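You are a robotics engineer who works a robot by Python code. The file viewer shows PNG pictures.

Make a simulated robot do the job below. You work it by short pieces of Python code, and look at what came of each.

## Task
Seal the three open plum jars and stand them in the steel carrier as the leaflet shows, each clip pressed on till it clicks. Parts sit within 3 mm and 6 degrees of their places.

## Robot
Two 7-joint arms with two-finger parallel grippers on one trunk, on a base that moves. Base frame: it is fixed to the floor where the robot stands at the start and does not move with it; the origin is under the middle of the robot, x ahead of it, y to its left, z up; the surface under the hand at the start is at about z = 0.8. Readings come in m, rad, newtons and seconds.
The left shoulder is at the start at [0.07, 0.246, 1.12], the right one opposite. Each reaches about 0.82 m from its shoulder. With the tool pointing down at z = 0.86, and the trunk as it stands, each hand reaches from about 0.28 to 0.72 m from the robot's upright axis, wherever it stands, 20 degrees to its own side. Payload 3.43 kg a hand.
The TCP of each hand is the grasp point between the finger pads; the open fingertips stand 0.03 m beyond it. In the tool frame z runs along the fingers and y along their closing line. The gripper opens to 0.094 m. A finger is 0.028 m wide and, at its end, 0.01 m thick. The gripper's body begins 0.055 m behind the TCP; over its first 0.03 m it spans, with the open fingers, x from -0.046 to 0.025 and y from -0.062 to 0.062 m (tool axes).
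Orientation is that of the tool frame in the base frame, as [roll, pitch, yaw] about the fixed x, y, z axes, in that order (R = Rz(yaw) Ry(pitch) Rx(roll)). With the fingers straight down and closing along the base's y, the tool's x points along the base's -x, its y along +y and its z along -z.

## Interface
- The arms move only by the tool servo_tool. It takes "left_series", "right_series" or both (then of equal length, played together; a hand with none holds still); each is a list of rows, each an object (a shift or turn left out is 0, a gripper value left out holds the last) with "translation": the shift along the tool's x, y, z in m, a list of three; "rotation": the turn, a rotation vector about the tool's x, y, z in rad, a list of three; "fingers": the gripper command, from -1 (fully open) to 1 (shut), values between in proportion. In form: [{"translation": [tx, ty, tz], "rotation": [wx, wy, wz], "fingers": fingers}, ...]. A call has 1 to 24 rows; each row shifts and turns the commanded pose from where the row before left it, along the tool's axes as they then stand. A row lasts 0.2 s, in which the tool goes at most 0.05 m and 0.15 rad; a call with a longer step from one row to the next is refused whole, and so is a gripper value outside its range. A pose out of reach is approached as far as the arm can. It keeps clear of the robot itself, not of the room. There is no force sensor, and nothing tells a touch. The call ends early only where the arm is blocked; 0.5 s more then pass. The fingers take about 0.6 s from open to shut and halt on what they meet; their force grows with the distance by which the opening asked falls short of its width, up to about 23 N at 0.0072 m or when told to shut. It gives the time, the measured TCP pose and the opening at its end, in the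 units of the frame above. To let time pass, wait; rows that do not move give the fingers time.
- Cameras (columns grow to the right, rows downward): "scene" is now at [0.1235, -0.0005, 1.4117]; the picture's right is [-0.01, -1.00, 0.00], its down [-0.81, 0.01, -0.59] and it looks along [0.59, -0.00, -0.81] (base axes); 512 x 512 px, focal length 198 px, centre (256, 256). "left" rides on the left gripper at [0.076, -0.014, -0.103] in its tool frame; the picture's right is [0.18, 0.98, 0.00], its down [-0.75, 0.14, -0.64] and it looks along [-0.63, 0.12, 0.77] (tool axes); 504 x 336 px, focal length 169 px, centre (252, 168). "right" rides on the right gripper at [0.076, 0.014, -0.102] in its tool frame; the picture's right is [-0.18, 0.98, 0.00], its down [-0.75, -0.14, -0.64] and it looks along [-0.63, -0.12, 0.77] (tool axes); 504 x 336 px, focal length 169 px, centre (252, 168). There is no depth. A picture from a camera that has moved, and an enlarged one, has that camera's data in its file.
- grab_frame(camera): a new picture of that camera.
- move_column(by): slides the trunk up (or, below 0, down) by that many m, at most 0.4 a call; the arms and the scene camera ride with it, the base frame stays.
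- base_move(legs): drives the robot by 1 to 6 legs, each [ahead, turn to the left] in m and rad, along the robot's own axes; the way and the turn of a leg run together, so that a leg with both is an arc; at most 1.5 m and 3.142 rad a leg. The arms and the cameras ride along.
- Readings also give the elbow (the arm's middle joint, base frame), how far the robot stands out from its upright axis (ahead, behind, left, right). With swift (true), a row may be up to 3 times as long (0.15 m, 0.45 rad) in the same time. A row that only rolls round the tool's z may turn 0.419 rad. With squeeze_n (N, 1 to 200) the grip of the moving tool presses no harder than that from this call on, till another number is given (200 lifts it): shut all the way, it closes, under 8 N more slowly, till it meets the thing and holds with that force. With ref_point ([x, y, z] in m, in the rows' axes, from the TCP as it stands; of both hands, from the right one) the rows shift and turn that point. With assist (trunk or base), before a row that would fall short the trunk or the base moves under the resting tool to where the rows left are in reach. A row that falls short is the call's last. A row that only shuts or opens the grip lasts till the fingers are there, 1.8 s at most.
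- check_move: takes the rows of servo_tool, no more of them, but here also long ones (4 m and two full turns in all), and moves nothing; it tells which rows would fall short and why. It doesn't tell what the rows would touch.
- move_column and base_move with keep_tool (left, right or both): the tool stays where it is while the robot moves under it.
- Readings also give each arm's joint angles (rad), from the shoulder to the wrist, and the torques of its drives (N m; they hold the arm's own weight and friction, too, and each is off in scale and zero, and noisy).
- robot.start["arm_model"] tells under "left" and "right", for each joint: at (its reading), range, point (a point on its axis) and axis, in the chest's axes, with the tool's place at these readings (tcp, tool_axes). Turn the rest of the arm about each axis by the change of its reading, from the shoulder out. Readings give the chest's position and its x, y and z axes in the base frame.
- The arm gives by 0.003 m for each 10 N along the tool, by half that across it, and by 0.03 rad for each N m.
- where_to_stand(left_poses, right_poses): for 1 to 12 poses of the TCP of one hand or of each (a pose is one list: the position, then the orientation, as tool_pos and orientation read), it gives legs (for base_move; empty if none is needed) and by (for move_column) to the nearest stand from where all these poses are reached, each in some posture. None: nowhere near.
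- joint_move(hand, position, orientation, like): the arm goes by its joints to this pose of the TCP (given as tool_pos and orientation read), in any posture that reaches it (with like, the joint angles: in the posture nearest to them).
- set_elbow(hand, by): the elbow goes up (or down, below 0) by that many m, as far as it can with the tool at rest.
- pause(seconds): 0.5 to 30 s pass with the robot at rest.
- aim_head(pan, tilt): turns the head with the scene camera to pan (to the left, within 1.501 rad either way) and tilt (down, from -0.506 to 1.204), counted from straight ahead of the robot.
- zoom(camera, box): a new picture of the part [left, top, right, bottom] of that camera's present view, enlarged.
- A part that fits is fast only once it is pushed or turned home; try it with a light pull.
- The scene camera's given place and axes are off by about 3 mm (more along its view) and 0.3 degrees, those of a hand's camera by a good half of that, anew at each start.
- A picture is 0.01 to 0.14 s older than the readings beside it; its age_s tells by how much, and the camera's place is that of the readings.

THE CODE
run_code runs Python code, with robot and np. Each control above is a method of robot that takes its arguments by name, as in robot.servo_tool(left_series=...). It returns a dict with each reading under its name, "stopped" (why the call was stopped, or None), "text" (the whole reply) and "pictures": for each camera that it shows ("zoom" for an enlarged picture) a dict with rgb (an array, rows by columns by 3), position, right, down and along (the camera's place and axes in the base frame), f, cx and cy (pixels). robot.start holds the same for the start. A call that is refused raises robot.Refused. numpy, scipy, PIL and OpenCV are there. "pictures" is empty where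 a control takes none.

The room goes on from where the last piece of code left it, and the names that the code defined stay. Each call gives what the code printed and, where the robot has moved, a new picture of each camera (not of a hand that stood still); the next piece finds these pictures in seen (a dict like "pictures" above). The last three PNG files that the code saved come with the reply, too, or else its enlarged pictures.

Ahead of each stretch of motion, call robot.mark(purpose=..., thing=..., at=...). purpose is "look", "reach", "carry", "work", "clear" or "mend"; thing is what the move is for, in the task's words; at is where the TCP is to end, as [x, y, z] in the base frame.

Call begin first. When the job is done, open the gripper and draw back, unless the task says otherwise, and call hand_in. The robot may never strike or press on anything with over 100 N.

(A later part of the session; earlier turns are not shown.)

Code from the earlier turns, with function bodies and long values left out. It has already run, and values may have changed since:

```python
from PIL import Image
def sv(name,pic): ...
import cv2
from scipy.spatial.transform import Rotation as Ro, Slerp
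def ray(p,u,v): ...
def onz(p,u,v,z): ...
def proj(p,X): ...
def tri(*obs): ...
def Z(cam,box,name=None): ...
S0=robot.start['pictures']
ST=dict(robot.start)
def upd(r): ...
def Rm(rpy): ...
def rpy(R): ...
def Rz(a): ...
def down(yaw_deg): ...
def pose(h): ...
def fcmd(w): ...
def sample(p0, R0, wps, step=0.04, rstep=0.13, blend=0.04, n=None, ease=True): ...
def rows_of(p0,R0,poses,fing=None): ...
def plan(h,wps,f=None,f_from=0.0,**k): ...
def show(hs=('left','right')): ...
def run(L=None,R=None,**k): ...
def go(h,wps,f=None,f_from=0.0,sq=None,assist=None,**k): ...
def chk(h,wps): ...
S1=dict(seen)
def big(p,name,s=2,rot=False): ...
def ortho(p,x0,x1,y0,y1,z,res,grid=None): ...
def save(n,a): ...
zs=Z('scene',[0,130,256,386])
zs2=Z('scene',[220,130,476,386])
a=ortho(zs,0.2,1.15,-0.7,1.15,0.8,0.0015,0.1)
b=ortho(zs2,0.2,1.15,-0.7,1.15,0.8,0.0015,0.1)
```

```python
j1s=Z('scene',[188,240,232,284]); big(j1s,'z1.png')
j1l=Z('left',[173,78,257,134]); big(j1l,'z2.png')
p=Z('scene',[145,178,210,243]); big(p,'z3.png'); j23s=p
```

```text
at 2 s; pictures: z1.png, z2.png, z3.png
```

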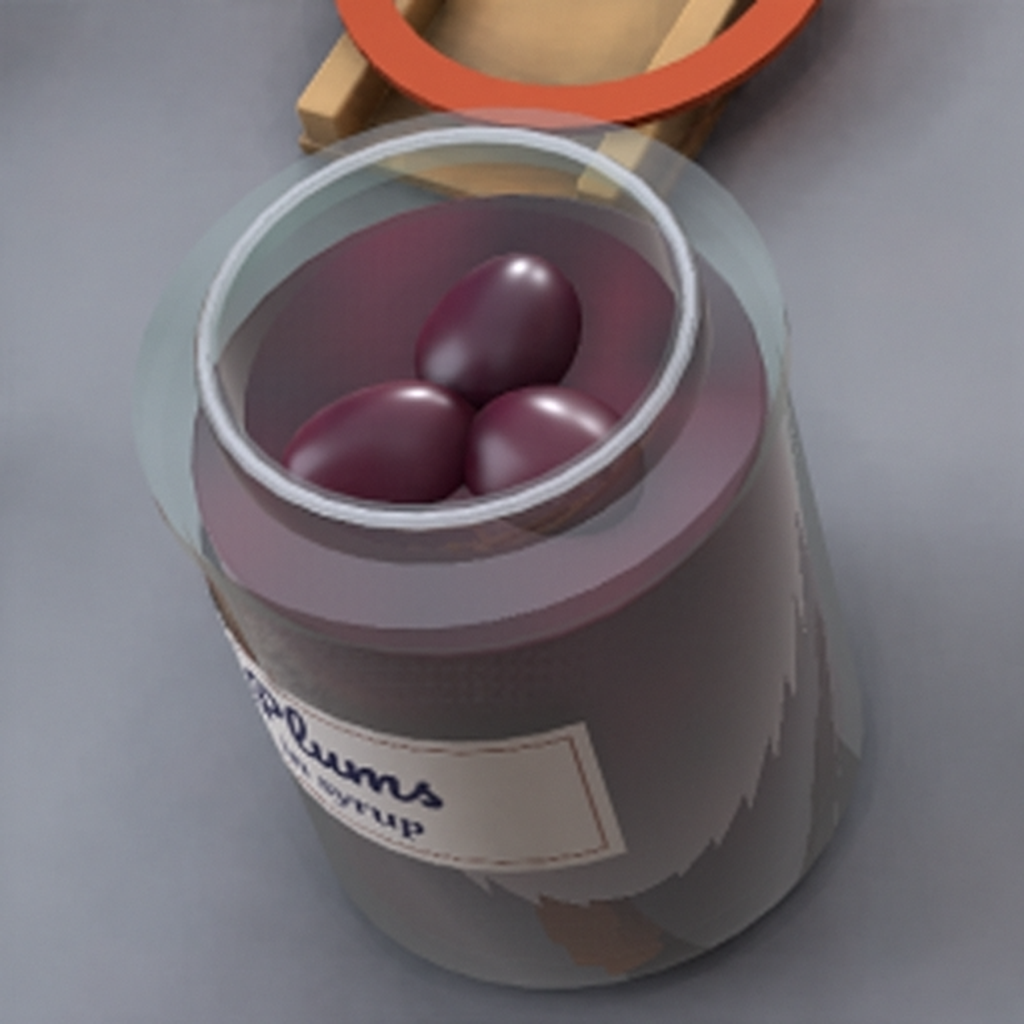

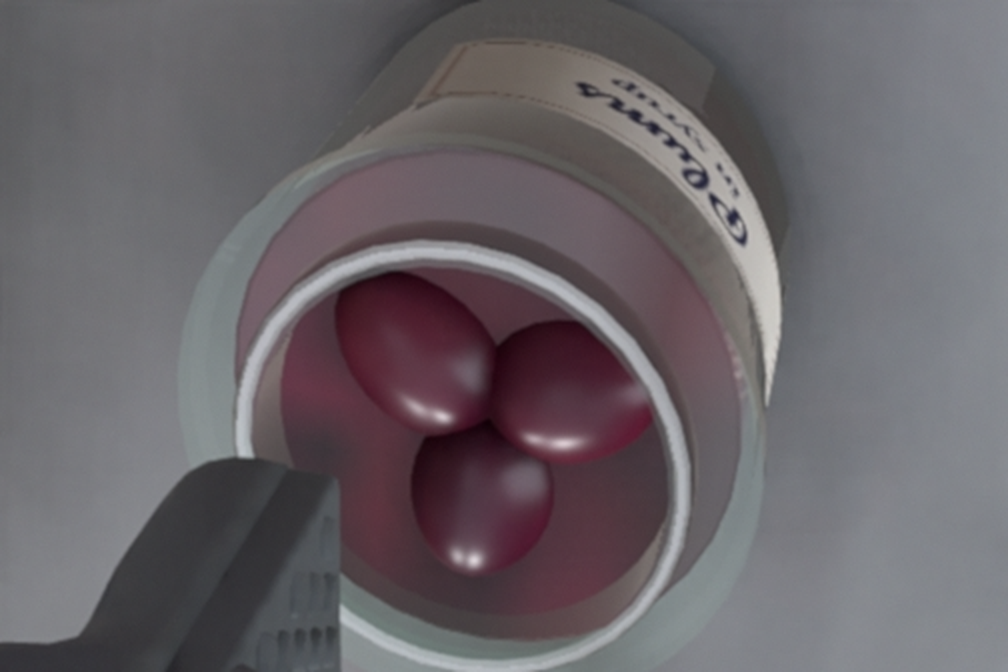

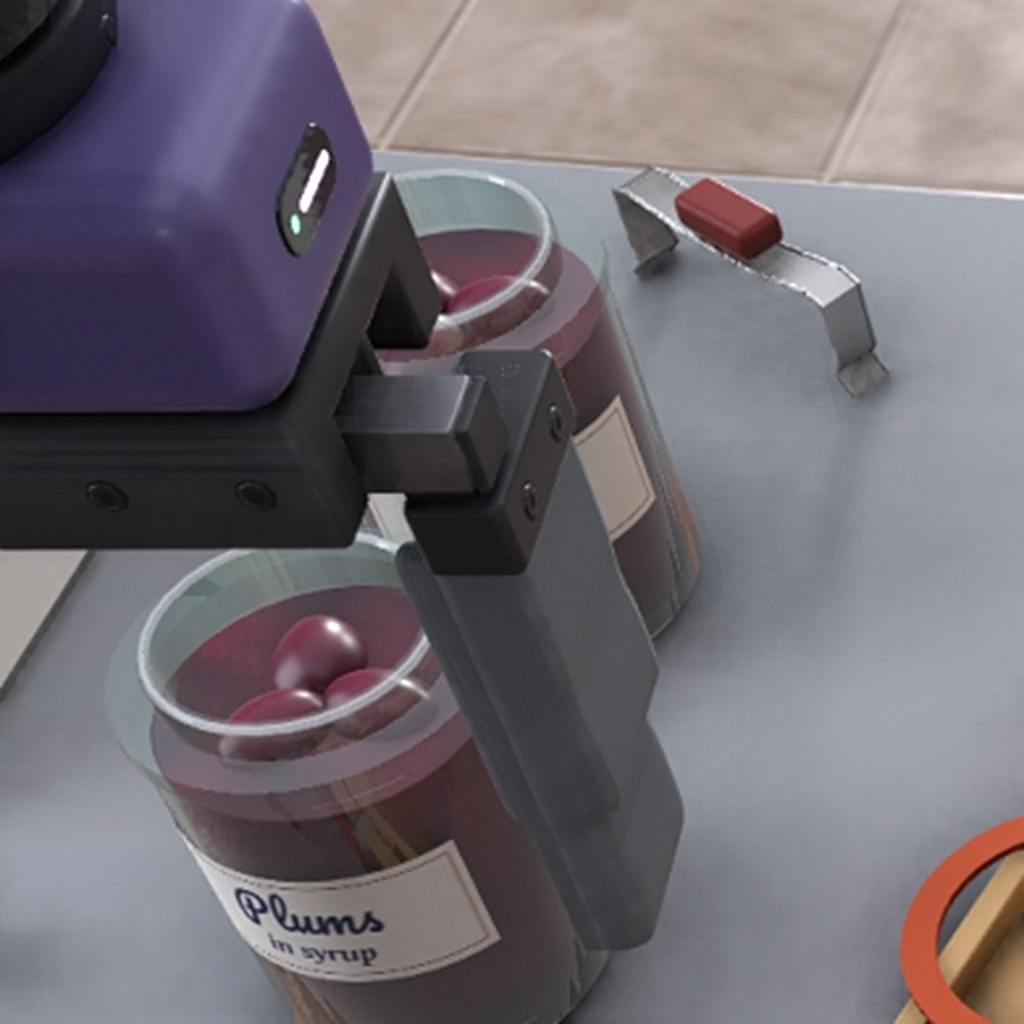

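```python
from scipy.optimize import least_squares
def circ(c,r,n=180):
    t=np.linspace(0,2*np.pi,n);return np.stack([c[0]+r*np.cos(t),c[1]+r*np.sin(t),np.full(n,c[2])],-1)
def fitc(obs,z=None,r=None,s=2,z0=0.9,xy=None):
    # obs: list of (pic,[(u,v)..]) in s-times enlarged coordinates
    P0=np.mean([onz(obs[0][0],u/s,v/s,z or z0) for u,v in obs[0][1]],0)
    def un(x): return (xy[0] if xy is not None else x[0],xy[1] if xy is not None else x[1],z if z is not None else x[2],r if r is not None else x[3])
    def res(x):
        cx,cy,cz,cr=un(x);o=[]
        for p,pts in obs:
            for u,v in pts:
                q=onz(p,u/s,v/s,cz);o.append(np.hypot(q[0]-cx,q[1]-cy)-cr)
        return np.array(o)*1000
    f=least_squares(res,[P0[0],P0[1],P0[2],0.04],x_scale=0.01)
    o=np.array(un(f.x));print('circle',o,'rms mm %.2f'%np.sqrt(np.mean(f.fun**2)));return o
def overlay(p,curves,name,s=2,rot=False,col=None):
    im=np.array(Image.fromarray(p['rgb'].astype('uint8')).resize((p['rgb'].shape[1]*s,p['rgb'].shape[0]*s),Image.LANCZOS))
    cols=[(0,255,0),(255,255,0),(0,255,255),(255,0,255),(255,0,0),(0,0,255)]
    for i,c in enumerate(curves):
        uv=proj(p,c)*s-0.5
        for q in np.atleast_2d(uv):
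            if np.all(np.abs(q)<5000): cv2.circle(im,(int(round(q[0]*16)),int(round(q[1]*16))),16 if len(np.atleast_2d(uv))>8 else 48,cols[i%6],-1,cv2.LINE_AA,4)
    if rot: im=im[::-1,::-1]
    if name: save(name,np.ascontiguousarray(im))
    return im
rs=[(480,133),(600,165),(690,290),(660,390),(560,485),(410,519),(290,485),(205,370),(240,255),(350,165)]
rl=[(430,253),(560,297),(650,385),(682,490),(640,605),(490,665),(380,635),(245,420),(270,335),(340,272)]
rim=fitc([(j1s,rs),(j1l,rl)])
fitc([(j1s,rs)],z=rim[2]);fitc([(j1l,rl)],z=rim[2])
fs=[(133,400),(200,225),(350,130),(510,108),(700,165),(785,310),(400,630)]
fl=[(178,380),(205,265),(290,180),(420,145),(765,450),(735,580),(665,660)]
fl_=fitc([(j1s,fs),(j1l,fl)])
b=fitc([(j1s,[(345,880),(430,955),(560,990),(700,955),(800,885),(860,780)])],xy=rim[:2],z0=0.8)
cv=[circ(rim,rim[3]),circ(fl_,fl_[3]),circ(b,b[3])]
overlay(j1s,cv,'z1.png');overlay(j1l,cv,'z2.png');
```

```text
circle [0.5002 0.1505 0.9114 0.0321] rms mm 0.42
circle [0.5001 0.1507 0.9114 0.0324] rms mm 0.29
circle [0.5002 0.1504 0.9114 0.0319] rms mm 0.27
circle [0.4996 0.1507 0.9046 0.044 ] rms mm 0.58
circle [0.5002 0.1505 0.8001 0.0417] rms mm 0.45
at 2 s; pictures: z1.png, z2.png
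```

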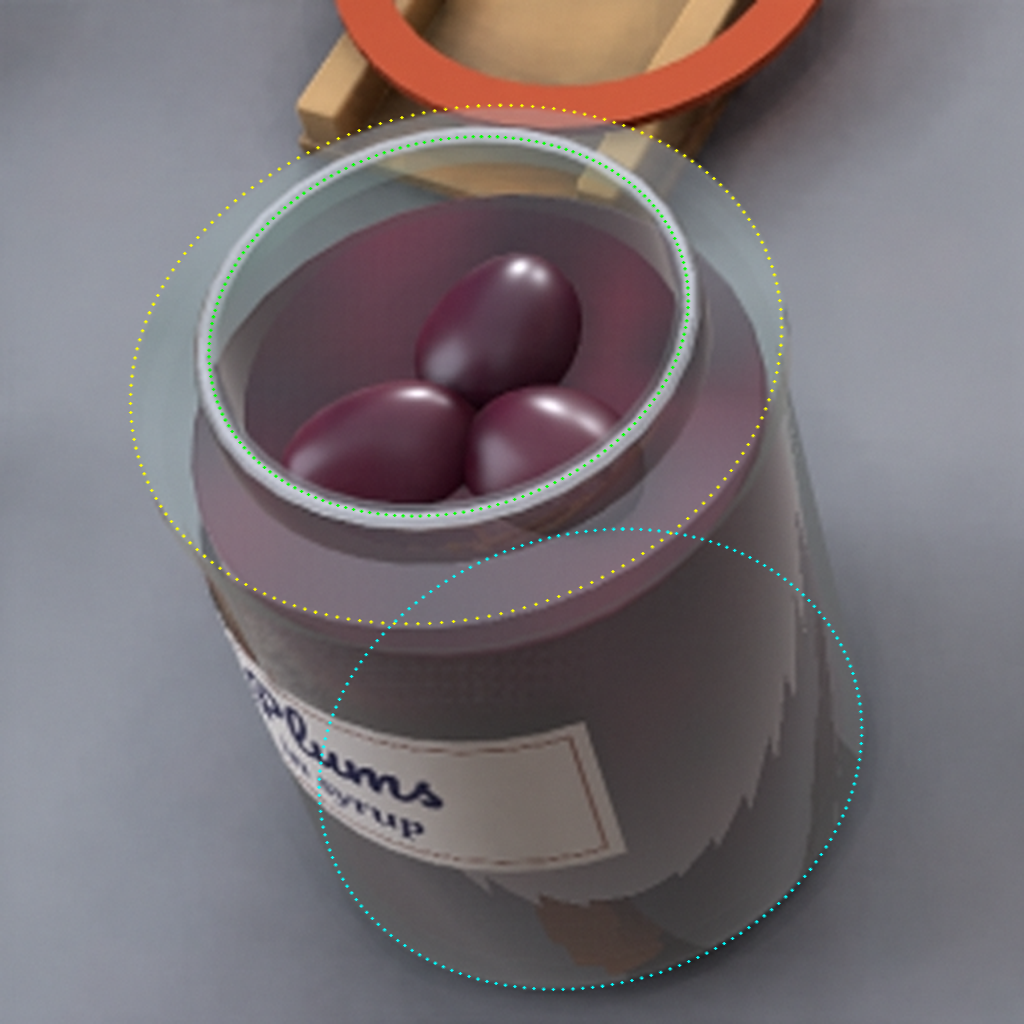

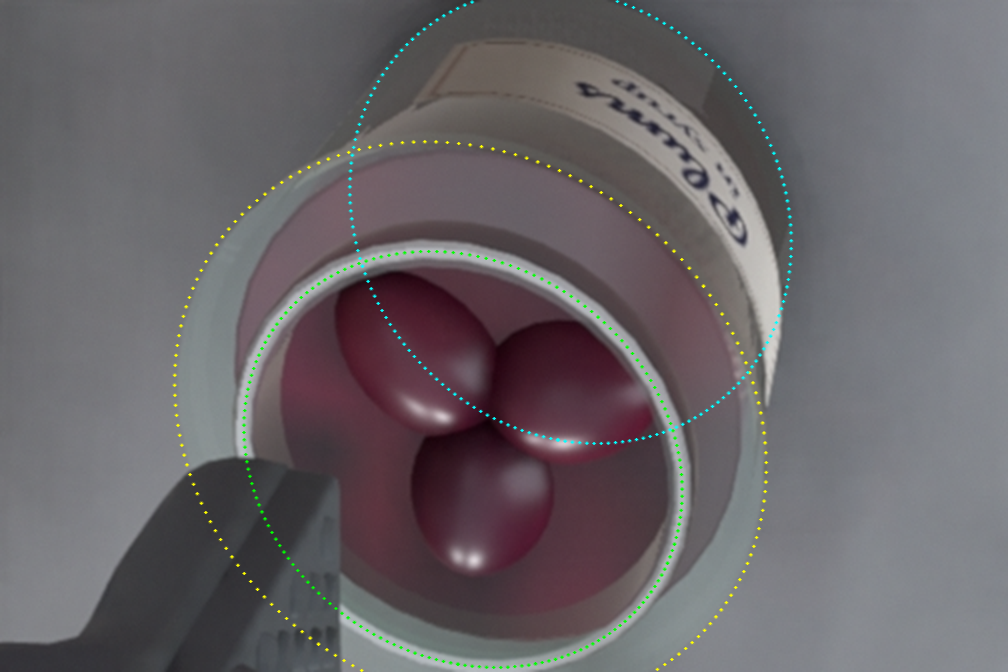

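```python
cs=Z('scene',[30,205,150,325]); big(cs,'z1.png')
cl=Z('left',[315,95,455,188]); big(cl,'z2.png')
rgs=Z('scene',[192,192,250,250]); big(rgs,'z3.png')
```

```text
at 2 s; pictures: z1.png, z2.png, z3.png
```

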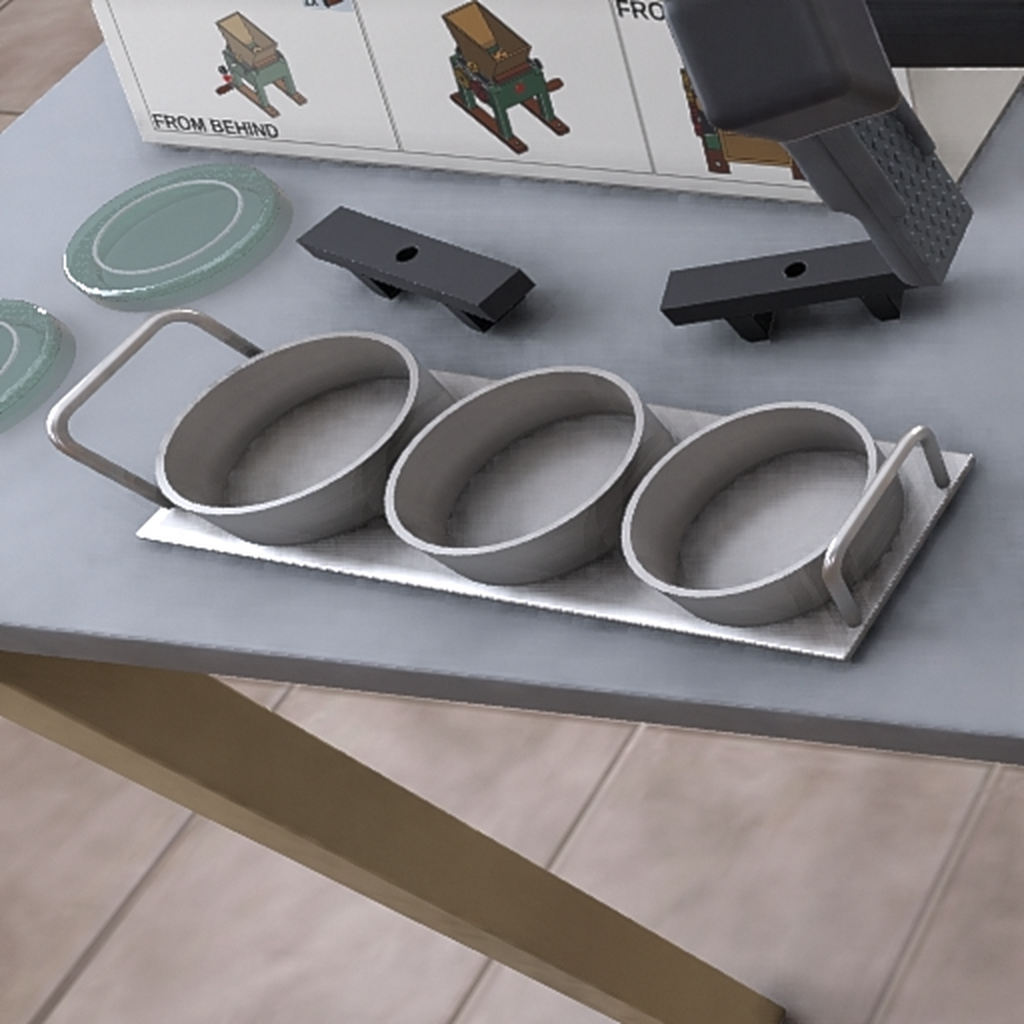

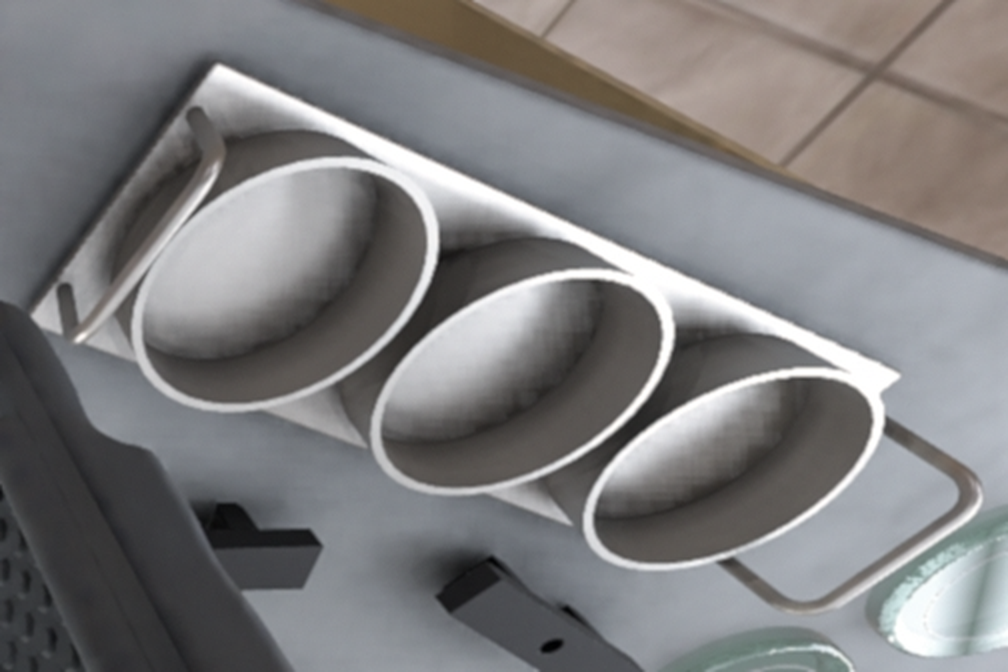

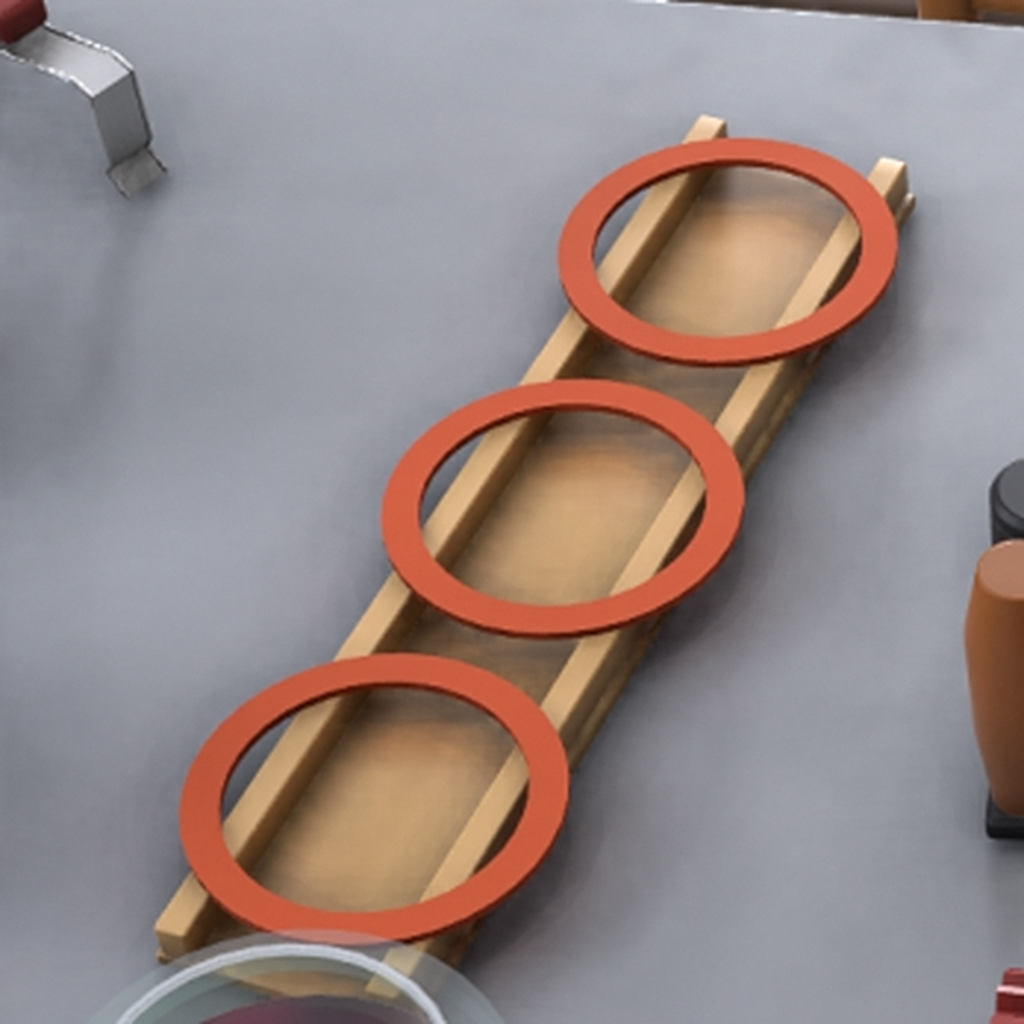

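```python
from scipy.ndimage import map_coordinates, gaussian_filter1d
def feat(p,kind):
    a=p['rgb'].astype(float)
    if kind=='gray': return a.mean(-1)
    if kind=='orange': return a[...,0]-a[...,2]*0.5-a[...,1]*0.5-np.maximum(0,a[...,1]-a[...,2]-30)*1.5
    if kind=='min': return a.min(-1)
    if kind=='green': return a[...,1]-a[...,0]*0.5-a[...,2]*0.5
def edgepts(p,c,kind='gray',mode='ridge',w=0.003,n=72,ang=None,thr=3):
    F=feat(p,kind);H,W=F.shape;out=[];dr=np.linspace(-w,w,61)
    for t in np.linspace(0,2*np.pi,n,endpoint=False):
        if ang is not None and not any((np.degrees(t)-a0)%360<=(a1-a0) for a0,a1 in ang): continue
        P=np.stack([c[0]+(c[3]+dr)*np.cos(t),c[1]+(c[3]+dr)*np.sin(t),np.full(61,c[2])],-1);uv=proj(p,P)
        if uv.min()<1 or uv[:,0].max()>W-1 or uv[:,1].max()>H-1: continue
        g=map_coordinates(F,[uv[:,1]-.5,uv[:,0]-.5],order=1)
        if mode=='ridge':
            sg=0.0008/(dr[1]-dr[0]); h=-gaussian_filter1d(g,sg,order=2,mode='nearest')*sg*sg
        else:
            sg=0.0004/(dr[1]-dr[0]); h=gaussian_filter1d(g,sg,order=1,mode='nearest')*sg*(1 if mode=='up' else -1)
        i=int(np.argmax(h))
        if 2<i<58 and h[i]>thr: out.append(tuple(uv[i]))
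    return out
def fitr(obs,c0,z=None,r=None,quiet=False):
    def un(x): return (x[0],x[1],z if z is not None else x[2],r if r is not None else x[3])
    RY=[(np.array(p['position']),np.array([ray(p,u,v)[1] for u,v in pts])) for p,pts in obs if len(pts)]
    def res(x):
        cx,cy,cz,cr=un(x);o=[]
        for o_,D in RY:
            q=o_+D*((cz-o_[2])/D[:,2])[:,None];o.append(np.hypot(q[:,0]-cx,q[:,1]-cy)-cr)
        return np.concatenate(o)*1000
    f=least_squares(res,c0,x_scale=0.01,loss='cauchy',f_scale=0.3);o=np.array(un(f.x))
    if not quiet: print('circle',o,'n',[len(x[1]) for x in obs],'med mm %.2f'%np.median(np.abs(f.fun)))
    return o
def auto(pics,c0,kind='gray',mode='ridge',z=None,r=None,w=0.004,ang=None,thr=3,quiet=False):
    c=np.array(c0,float)
    for it,ww in enumerate([w,min(w,0.003),0.002]):
        obs=[(p,edgepts(p,c,kind,mode,ww,ang=ang,thr=thr)) for p in pics]; c=fitr(obs,c,z,r,quiet=quiet or it<2)
    return c
A=fitc([(cs,[(800,405),(873,460),(830,555),(700,594),(626,530),(700,435)]),(cl,[(335,162),(433,240),(380,345),(230,408),(137,325),(200,212)])],z0=0.83)
B=fitc([(cs,[(575,370),(640,420),(590,505),(455,552),(390,490),(460,402)]),(cl,[(590,273),(668,330),(610,430),(460,491),(376,430),(450,325)])],z0=0.83)
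C=fitc([(cs,[(350,335),(415,380),(360,465),(225,511),(160,465),(230,372)]),(cl,[(810,372),(878,410),(810,510),(660,566),(588,520),(660,418)])],z0=0.83)
cups=[auto([cs,cl],c) for c in (A,B,C)]
print(np.diff(np.array(cups),axis=0), np.degrees(np.arctan2(*(cups[2]-cups[0])[[1,0]])))
for q,w in [((848,657),(218,66)),((137,535),(899,376))]: print('plate',tri((cs,q[0]/2,q[1]/2),(cl,w[0]/2,w[1]/2)))
print('handle',tri((cs,832/2,565/2),(cl,215/2,155/2)))
rgl=Z('left',[185,130,255,195]); big(rgl,'z1.png')
R1=fitc([(rgs,[(180,815),(400,654),(568,790),(250,700),(520,690)])],z=0.82)
print(tri((rgs,170/2,925/2),(S0['left'],238.5,143)))
```

```text
circle [0.5176 0.479  0.8355 0.0472] rms mm 1.30
circle [0.5362 0.5826 0.8383 0.0465] rms mm 1.61
circle [0.5584 0.692  0.834  0.0472] rms mm 2.59
circle [0.5153 0.4757 0.8399 0.0459] n [62, 72] med mm 0.24
circle [0.5379 0.5854 0.8368 0.0467] n [72, 39] med mm 0.36
circle [0.5548 0.684  0.8387 0.0456] n [19, 72] med mm 0.22
[[ 0.0226  0.1097 -0.0031  0.0008]
 [ 0.0168  0.0985  0.0019 -0.0011]] 79.27112849820139
plate (array([0.459 , 0.4345, 0.8065]), [0.0, 0.0])
plate (array([0.5191, 0.7568, 0.8057]), [0.0018, 0.0018])
handle (array([0.4697, 0.4165, 0.8595]), [0.0008, 0.0008])
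circle [0.6526 0.1661 0.82   0.0434] rms mm 0.01
(array([0.5983, 0.2037, 0.8324]), [0.0053, 0.0053])
at 2 s; pictures: z1.png
```

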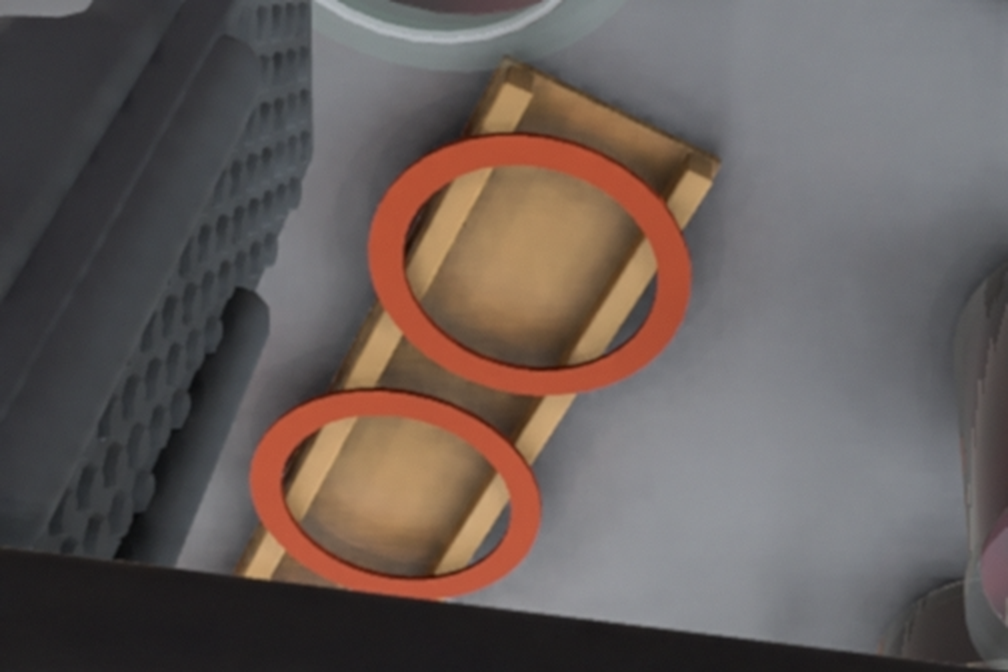

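```python
R1o=auto([rgs,rgl],[0.653,0.166,0.82,0.0434],'orange','down',w=0.004)
R1i=auto([rgs,rgl],[R1o[0],R1o[1],R1o[2],0.034],'orange','up',w=0.003)
def unwrap(p,c,r=0.0425,z0=0.81,z1=0.9,a0=90,a1=270,res=0.25):
    A_=np.radians(np.arange(a0,a1,res));zs=np.arange(z1,z0,-np.radians(res)*r)
    Zz,AA=np.meshgrid(zs,A_,indexing='ij');P=np.stack([c[0]+r*np.cos(AA),c[1]+r*np.sin(AA),Zz],-1)
    uv=proj(p,P).astype('float32')-.5;im=cv2.remap(p['rgb'].astype('uint8'),uv[...,0],uv[...,1],cv2.INTER_CUBIC)
    for a in range(int(a0),int(a1),10):
        x=int((a-a0)/res);cv2.line(im,(x,0),(x,14),(255,255,0),1);cv2.putText(im,str(a),(x-10,26),0,0.35,(255,255,0),1)
    return im
J1=auto([j1s,j1l],rim)
J2=fitc([(j23s,[(143,660),(190,585),(280,545),(350,535),(425,650),(350,708),(250,728),(170,705)])],z=J1[2]); J2=auto([j23s],J2,z=J1[2])
J3=fitc([(j23s,[(420,176),(500,182),(548,230),(525,285),(450,320)])],z=J1[2],r=J2[3])
save('z1.png',np.vstack([unwrap(j1s,J1,a0=90,a1=300),unwrap(j1l,J1,a0=90,a1=300)]))
save('z2.png',np.vstack([unwrap(j23s,J2,a0=90,a1=300),unwrap(j23s,J3,a0=90,a1=300)]))
```

```text
circle [0.658  0.168  0.8134 0.0442] n [72, 72] med mm 0.30
circle [0.6577 0.1686 0.8123 0.0346] n [72, 72] med mm 0.30
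circle [0.5001 0.1507 0.9117 0.0324] n [72, 56] med mm 0.20
circle [0.6638 0.3319 0.9117 0.0323] rms mm 0.61
circle [0.6647 0.3334 0.9117 0.0326] n [53] med mm 0.12
circle [0.8051 0.3372 0.9117 0.0326] rms mm 0.59
at 2 s; pictures: z1.png, z2.png
```

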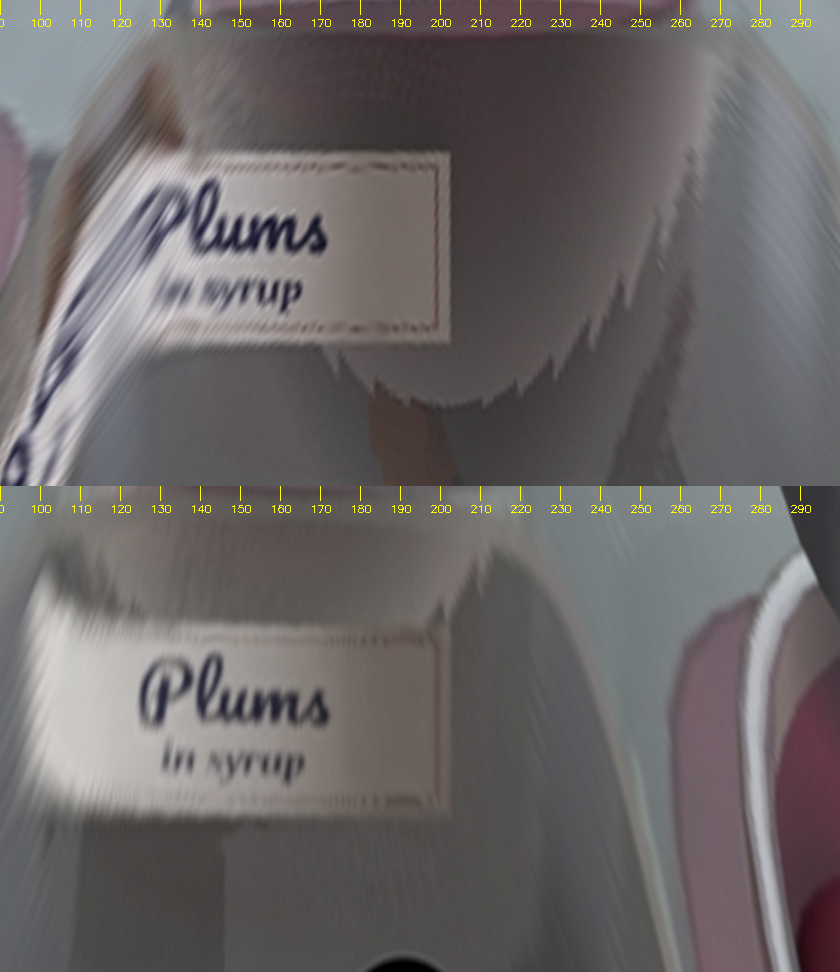

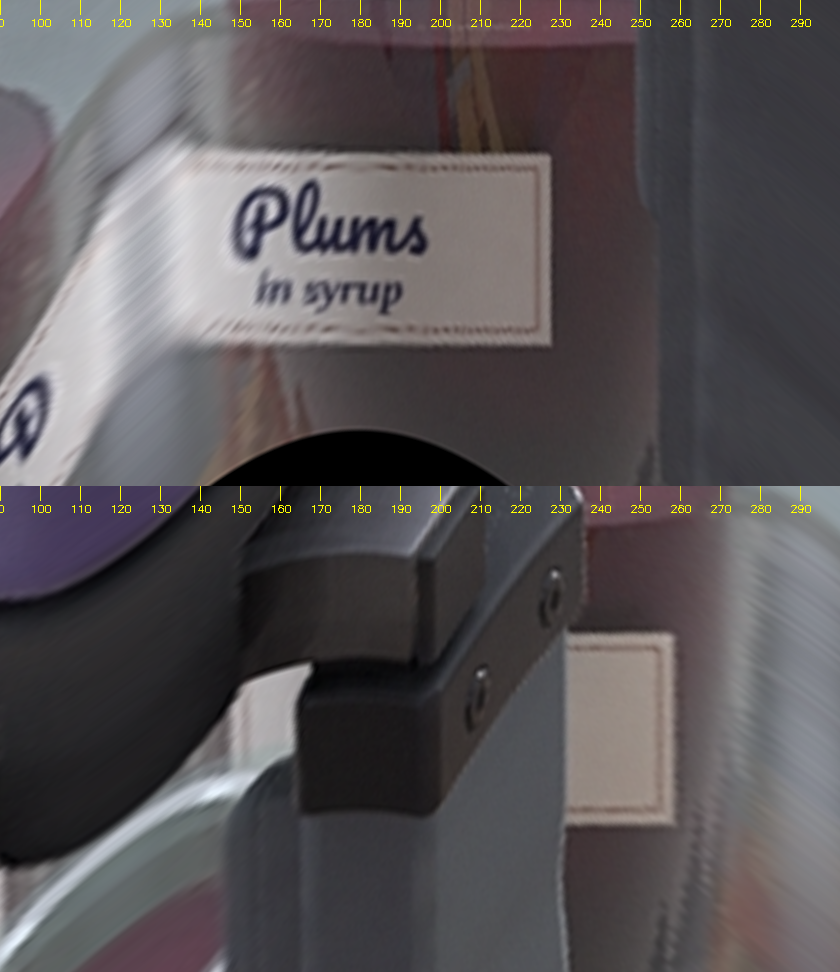

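```python
c1s=Z('scene',[146,241,188,283]); big(c1s,'z1.png')
c1l=Z('left',[248,98,332,154]); big(c1l,'z2.png')
c3r=Z('right',[160,92,250,152]); big(c3r,'z3.png')
```

```text
at 2 s; pictures: z1.png, z2.png, z3.png
```

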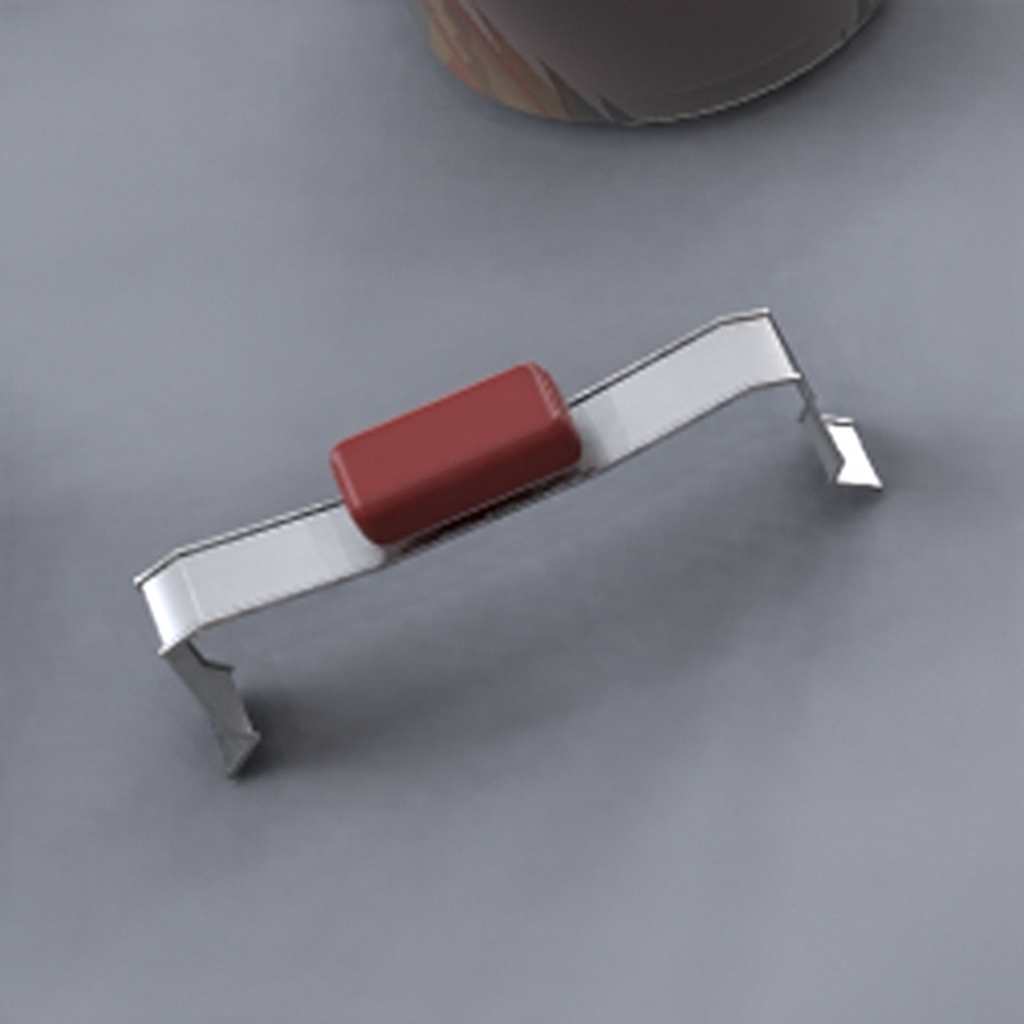

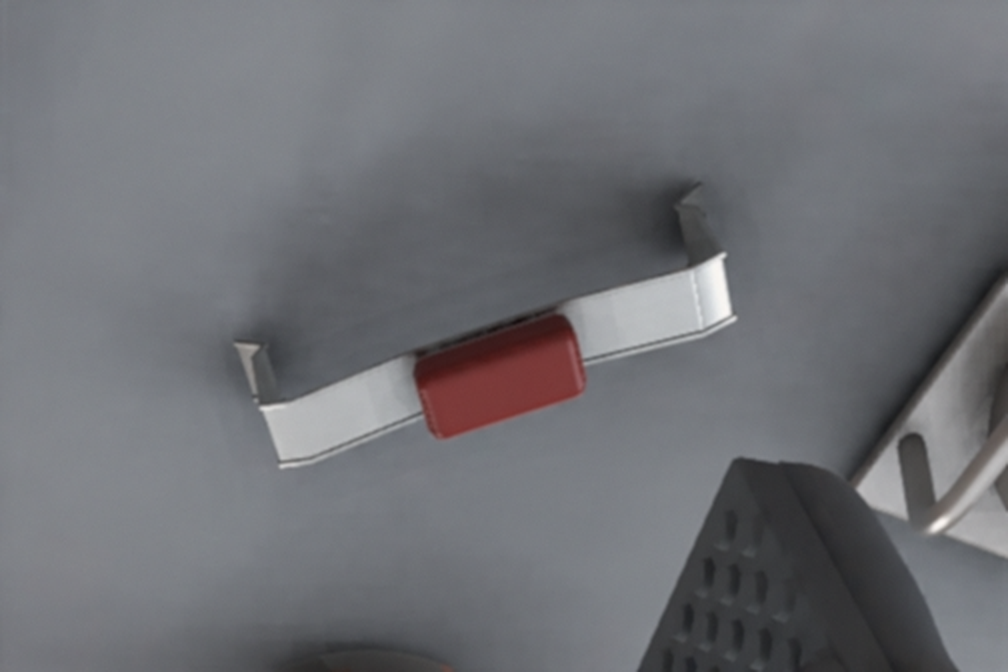

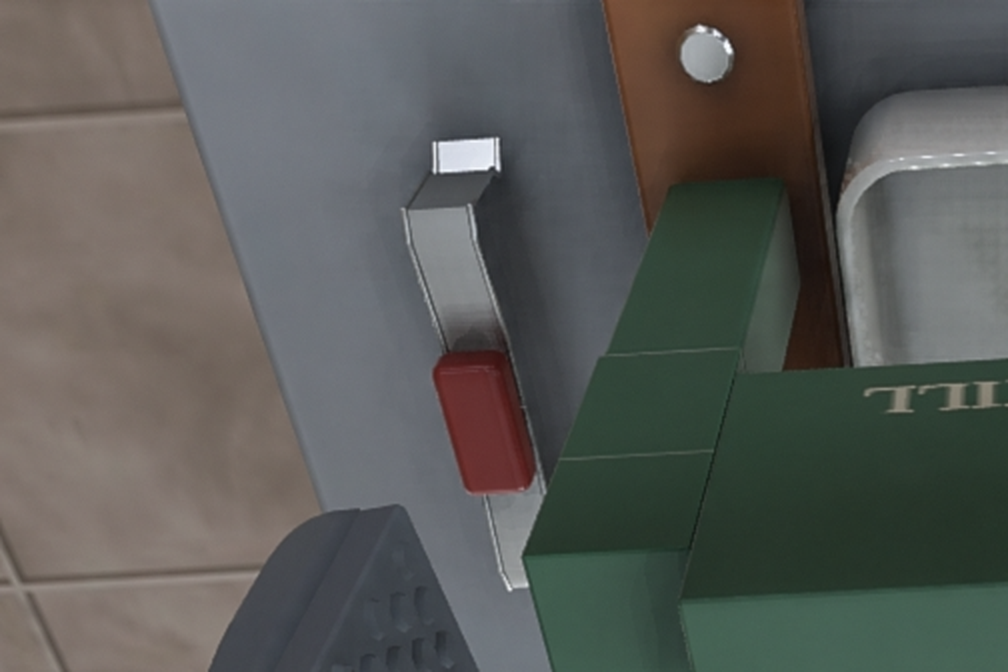

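```python
def T2(*o,s=2): 
    X,e=tri(*[(p,u/s,v/s) for p,u,v in o]); return X,e
pairs={'Lfar':((137,581),(735,319)),'Lnear':((163,653),(725,254)),'Rfar':((767,311),(280,466)),'Rnear':((798,378),(260,406)),
'footLnear':((232,776),(700,184)),'footRnear':((881,488),(235,342)),'kneeL':((258,737),(676,206)),'kneeR':((841,466),(266,345)),
'blkLfar':((335,448),(583,388)),'blkRfar':((533,365),(440,436)),'blkLnear':((360,515),(566,330)),'blkRnear':((560,422),(420,378))}
Q={}
for k,(a,b) in pairs.items(): Q[k],e=T2((c1s,*a),(c1l,*b)); print(k,Q[k],e)
cc=(Q['Lfar']+Q['Lnear']+Q['Rfar']+Q['Rnear'])/4; ax=(Q['Lfar']+Q['Lnear']-Q['Rfar']-Q['Rnear']);ax[2]=0;ax/=np.linalg.norm(ax);nx=np.cross(ax,[0,0,1])
print(cc,np.degrees(np.arctan2(ax[1],ax[0])))
for k in Q: print(k,np.array([(Q[k]-cc)@ax,(Q[k]-cc)@nx,Q[k][2]]))
c3s=Z('scene',[385,250,440,305]); big(c3s,'z1.png')
m3r=Z('right',[170,90,290,200]); big(m3r,'z2.png')
```

```text
Lfar [0.511  0.3612 0.8348] [0.0004, 0.0004]
Lnear [0.4993 0.3544 0.8338] [0.0004, 0.0004]
Rfar [0.5598 0.2831 0.8332] [0.0, 0.0]
Rnear [0.5473 0.2757 0.8333] [0.0, 0.0]
footLnear [0.4977 0.3567 0.8031] [0.0004, 0.0004]
footRnear [0.5495 0.2734 0.8016] [0.0, 0.0]
kneeL [0.501  0.3516 0.8087] [0.0004, 0.0004]
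kneeR [0.546  0.2772 0.8106] [0.0015, 0.0015]
blkLfar [0.5249 0.3323 0.8476] [0.0, 0.0]
blkRfar [0.5415 0.3094 0.8447] [0.0002, 0.0002]
blkLnear [0.5142 0.3257 0.8466] [0.0005, 0.0005]
blkRnear [0.5282 0.3006 0.849 ] [0.0001, 0.0001]
[0.5294 0.3186 0.8338] 121.66965791780616
Lfar [0.0459 0.0068 0.8348]
Lnear [ 0.0463 -0.0068  0.8338]
Rfar [-0.0462  0.0073  0.8332]
Rnear [-0.046  -0.0073  0.8333]
footLnear [ 0.0491 -0.0069  0.8031]
footRnear [-0.0491 -0.0066  0.8016]
kneeL [ 0.043  -0.0069  0.8087]
kneeR [-0.044  -0.0076  0.8106]
blkLfar [0.014  0.0034 0.8476]
blkRfar [-0.0142  0.0055  0.8447]
blkLnear [ 0.0139 -0.0092  0.8466]
blkRnear [-0.0147 -0.0105  0.849 ]
at 2 s; pictures: z1.png, z2.png
```

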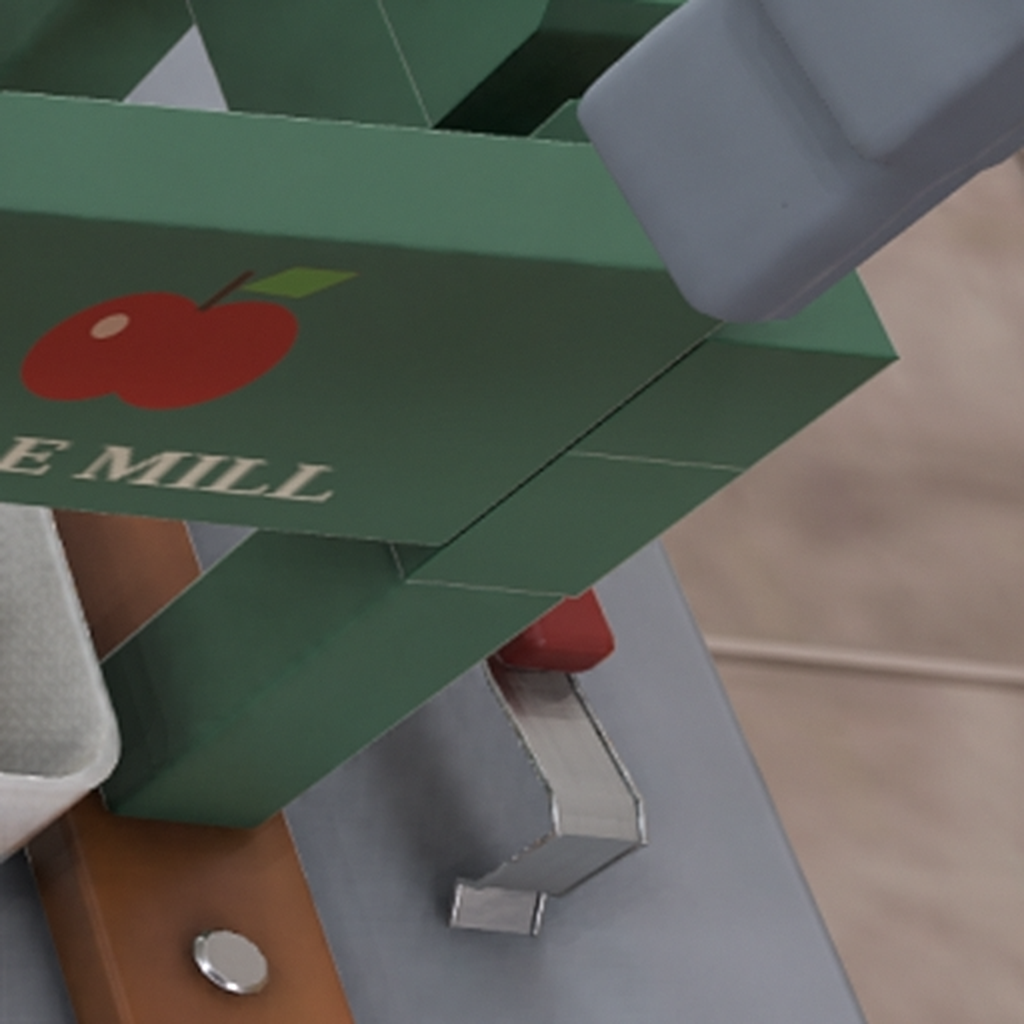

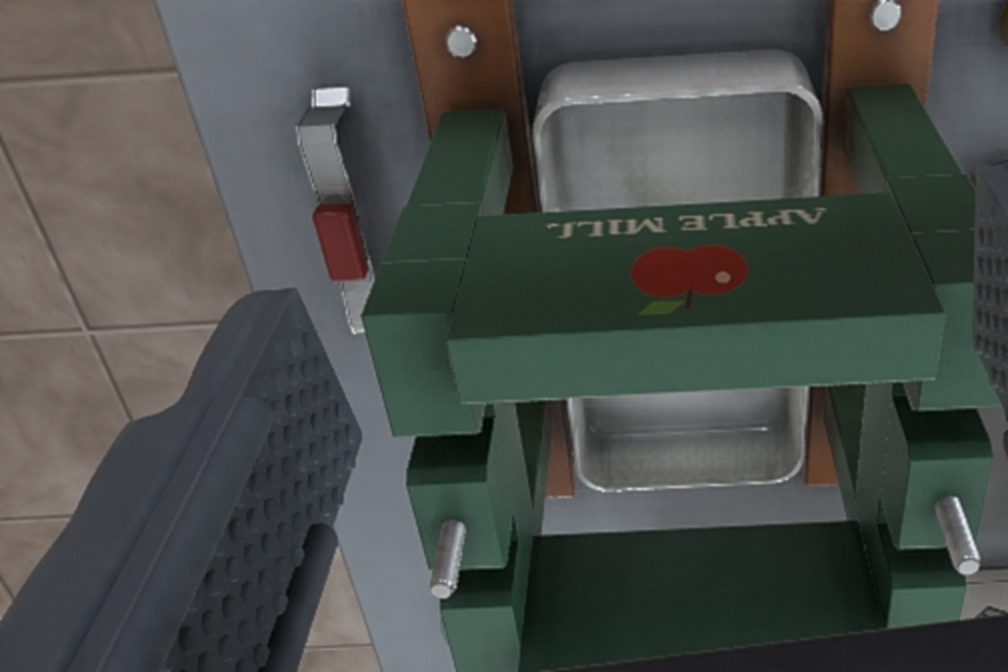

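```python
for k,(a,b) in {'shoulder R':((644,843),(404,209)),'shoulder L':((556,835),(470,205)),'foot R':((538,934),(435,140)),'foot L':((451,926),(497,138)),'mill top corner':((898,357),(524,556)),'mill mid':((745,469),(560,459)),'mill foot':((262,827),(672,185))}.items():
    print(k,T2((c3s,*a),(c3r,*b)))
print('far shoulder',onz(c3r,510/2,588/2,0.8335), 'near', onz(c3r,404/2,209/2,0.8335))
print('mill top back', onz(m3r,392/2,435/2,0.965),onz(m3r,365/2,315/2,0.965),onz(m3r,445/2,605/2,0.965))
print(ST['text'])
```

```text
shoulder R (array([ 0.3943, -0.5264,  0.8254]), [0.0006, 0.0006])
shoulder L (array([ 0.3962, -0.5125,  0.8247]), [0.0006, 0.0006])
foot R (array([ 0.3904, -0.5252,  0.796 ]), [0.0005, 0.0005])
foot L (array([ 0.393 , -0.5122,  0.7938]), [0.0006, 0.0006])
mill top corner (array([ 0.4036, -0.4727,  0.9672]), [0.0007, 0.0007])
mill mid (array([ 0.4043, -0.4736,  0.9347]), [0.0006, 0.0006])
mill foot (array([ 0.404 , -0.4722,  0.8123]), [0.0008, 0.0008])
far shoulder [ 0.4839 -0.5343  0.8335] near [ 0.3923 -0.523   0.8335]
mill top back [ 0.4483 -0.4797  0.965 ] [ 0.4055 -0.4728  0.965 ] [ 0.5258 -0.4868  0.965 ]
time_s: 2.5
left_tool_pos: [0.4413, 0.2117, 1.0973]
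left_orientation: [-3.141, 0.003, -3.141]
left_opening: 0.094
left_joint angles: [2.96, 0.387, 0.344, 1.922, -0.045, -1.428, 0.88]
left_joint torques: [9.83, -1.69, 3.53, -6.32, -0.06, -0.01, 0.09]
left_elbow: [0.1461, 0.3474, 1.3835]
right_tool_pos: [0.3442, -0.3823, 1.1205]
right_orientation: [3.14, 0.002, -3.141]
right_opening: 0.094
right_joint angles: [2.981, 1.546, 0.763, 2.115, 0.086, -2.857, 1.939]
right_joint torques: [8.16, -12.63, 9.17, -3.16, 0.24, 0.13, -0.04]
right_elbow: [0.0995, -0.5363, 1.1418]
right hand out of reach, approached as far as the arm can: row 9 (row 9: joint 1, 6 at its end (1 is at the shoulder); short by 0.007 m and 0.0 rad)
right joints allow a turn about the tool's z of: [1.047, -4.887]
trunk travel left (down, up): [-0.7, 0.14]
robot x, y, heading: [-0.0013, -0.0021, 0.004]
stands out: [0.5, 0.272, 0.417, 0.601]
chest position: [0.0003, 0.0004, 1.1187]
chest axes: [[1.0, 0.0, -0.0002], [0.0, 1.0, -0.0003], [0.0002, 0.0003, 1.0]]
head pan, tilt: [-0.007, 0.937]
at 2 s; pictures: none, as the robot has not moved
```

```python
AM=robot.start['arm_model']
def fk(h,q):
    m=AM[h];R=np.eye(3);t=np.zeros(3);pts=[];axs=[]
    for i in range(7):
        a=np.array(m['axis'][i]);a=a/np.linalg.norm(a);p=np.array(m['point'][i]);pts.append(R@p+t);axs.append(R@a)
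        Ri=Ro.from_rotvec(a*(q[i]-m['at'][i])).as_matrix();t=R@(p-Ri@p)+t;R=R@Ri
    return R@np.array(m['tcp'])+t,R@np.array(m['tool_axes']).T,np.array(pts),np.array(axs)
def chest(base=None,cz=None):
    b=ST['robot x, y, heading'] if base is None else base
    return np.array([b[0],b[1],ST['chest position'][2] if cz is None else cz]),Rz(b[2])
def ik(h,p,R,q0,base=None,cz=None,it=60,mar=0.03):
    c,C=chest(base,cz);p=C.T@(np.array(p)-c);R=C.T@R;rg=np.array(AM[h]['range']);lo,hi=rg[:,0]+mar,rg[:,1]-mar
    q=np.clip(np.array(q0,float),lo,hi)
    for _ in range(it):
        t,Q,pts,axs=fk(h,q);e=np.r_[p-t,0.3*Ro.from_matrix(R@Q.T).as_rotvec()]
        if np.linalg.norm(e)<2e-4:break
        J=np.vstack([np.cross(axs,t-pts).T,0.3*axs.T]);free=np.ones(7,bool)
        for k in range(3):
            Jf=J*free;dq=Jf.T@np.linalg.solve(Jf@Jf.T+1e-4*np.eye(6),e)
            bad=((q>=hi-1e-6)&(dq>0))|((q<=lo+1e-6)&(dq<0))
            if not bad.any():break
            free&=~bad
        dq*=min(1,0.3/max(np.abs(dq).max(),1e-9));q=np.clip(q+dq,lo,hi)
    return q,np.linalg.norm(e),C@pts[3]+c
for h in('left','right'):
    t,Q,pts,_=fk(h,ST[h+'_joint angles']);print(t+ST['chest position'],np.degrees(rpy(Q)),pts[3]+ST['chest position'])
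rng=np.random.default_rng(0)
def allik(h,p,R,n=30,**k):
    rg=np.array(AM[h]['range']);out=[]
    for i in range(n):
        q,e,el=ik(h,p,R,rng.uniform(rg[:,0],rg[:,1]),**k)
        if e<1e-3: out.append((q,el))
    return out
print('C3 from present posture',ik('right',[0.441,-0.533,0.868],down(83),ST['right_joint angles']))
for q,el in sorted(allik('right',[0.441,-0.533,0.868],down(83),n=40),key=lambda x:x[0][0]): print(q.round(2),el.round(2))
chk('right',[([0.42,-0.45,1.08],down(30)),([0.441,-0.545,1.03],down(83)),([0.441,-0.533,0.868],down(83))]);
```

```text
[0.4401 0.2123 1.0973] [-179.9281    0.0679 -179.909 ] [0.1467 0.3466 1.3812]
[ 0.344  -0.3816  1.1198] [ 179.8738    0.1219 -179.9326] [ 0.0957 -0.5348  1.1426]
C3 from present posture (array([ 2.72  ,  1.3915,  0.1193,  1.6314, -0.9853, -1.4927, -0.9264]), np.float64(5.30181425064389e-07), array([ 0.1201, -0.5322,  1.157 ]))
[-1.12  1.61 -2.2   1.63 -1.06 -1.66 -0.85] [ 0.11 -0.54  1.12]
[-0.81  1.63 -2.54  1.63 -1.05 -1.64 -0.86] [ 0.11 -0.54  1.12]
[ 0.48  1.51  2.54  1.63 -1.09 -1.74 -0.81] [ 0.11 -0.54  1.1 ]
[ 0.48  1.51  2.53  1.63 -1.09 -1.74 -0.81] [ 0.11 -0.54  1.1 ]
[ 0.48  1.51  2.53  1.63 -1.09 -1.74 -0.81] [ 0.11 -0.54  1.1 ]
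[0.53 1.52 2.49 1.63 0.98 1.74 1.26] [ 0.11 -0.54  1.1 ]
[ 0.77  1.53  2.22  1.63 -1.08 -1.72 -0.82] [ 0.11 -0.54  1.11]
[1.36 1.54 1.62 1.63 1.04 1.69 1.28] [ 0.11 -0.54  1.11]
[ 1.71 -0.19 -1.26  1.63 -2.14  1.52 -0.15] [ 0.36 -0.22  1.15]
[ 1.72 -0.18 -1.25  1.63 -2.15  1.51 -0.15] [ 0.36 -0.22  1.15]
[ 1.81  1.53  1.16  1.63 -1.07 -1.67 -0.84] [ 0.11 -0.54  1.12]
[1.84 1.53 1.13 1.63 1.06 1.67 1.29] [ 0.11 -0.54  1.12]
[ 1.86 -0.13 -1.11  1.63 -2.24  1.35 -0.06] [ 0.35 -0.24  1.19]
[ 1.93 -0.09 -1.03  1.63 -2.3   1.26 -0.  ] [ 0.35 -0.25  1.21]
[ 2.17  0.1  -0.78  1.63 -2.61  0.99  0.26] [ 0.32 -0.3   1.26]
[2.18 1.52 0.77 1.63 1.09 1.65 1.3 ] [ 0.11 -0.54  1.12]
[ 2.22  0.16 -0.73  1.63  0.94 -0.94 -2.3 ] [ 0.31 -0.31  1.27]
[ 2.29  0.23 -0.66  1.63  0.75 -0.88 -2.22] [ 0.29 -0.33  1.28]
[ 2.36  0.32 -0.59  1.63  0.53 -0.83 -2.1 ] [ 0.28 -0.35  1.29]
[2.39 1.51 0.54 1.63 1.12 1.63 1.3 ] [ 0.11 -0.54  1.13]
[ 2.59  0.74 -0.32  1.63  2.33  0.9   1.18] [ 0.2  -0.45  1.28]
[ 2.64  0.87 -0.25  1.63 -0.53 -0.99 -1.33] [ 0.18 -0.47  1.26]
[ 2.73  1.38  0.1   1.63 -0.98 -1.48 -0.93] [ 0.12 -0.53  1.16]
[ 2.73  1.15 -0.09  1.63 -0.82 -1.24 -1.08] [ 0.14 -0.51  1.21]
every row is in reach
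at 2 s; pictures: scene
```

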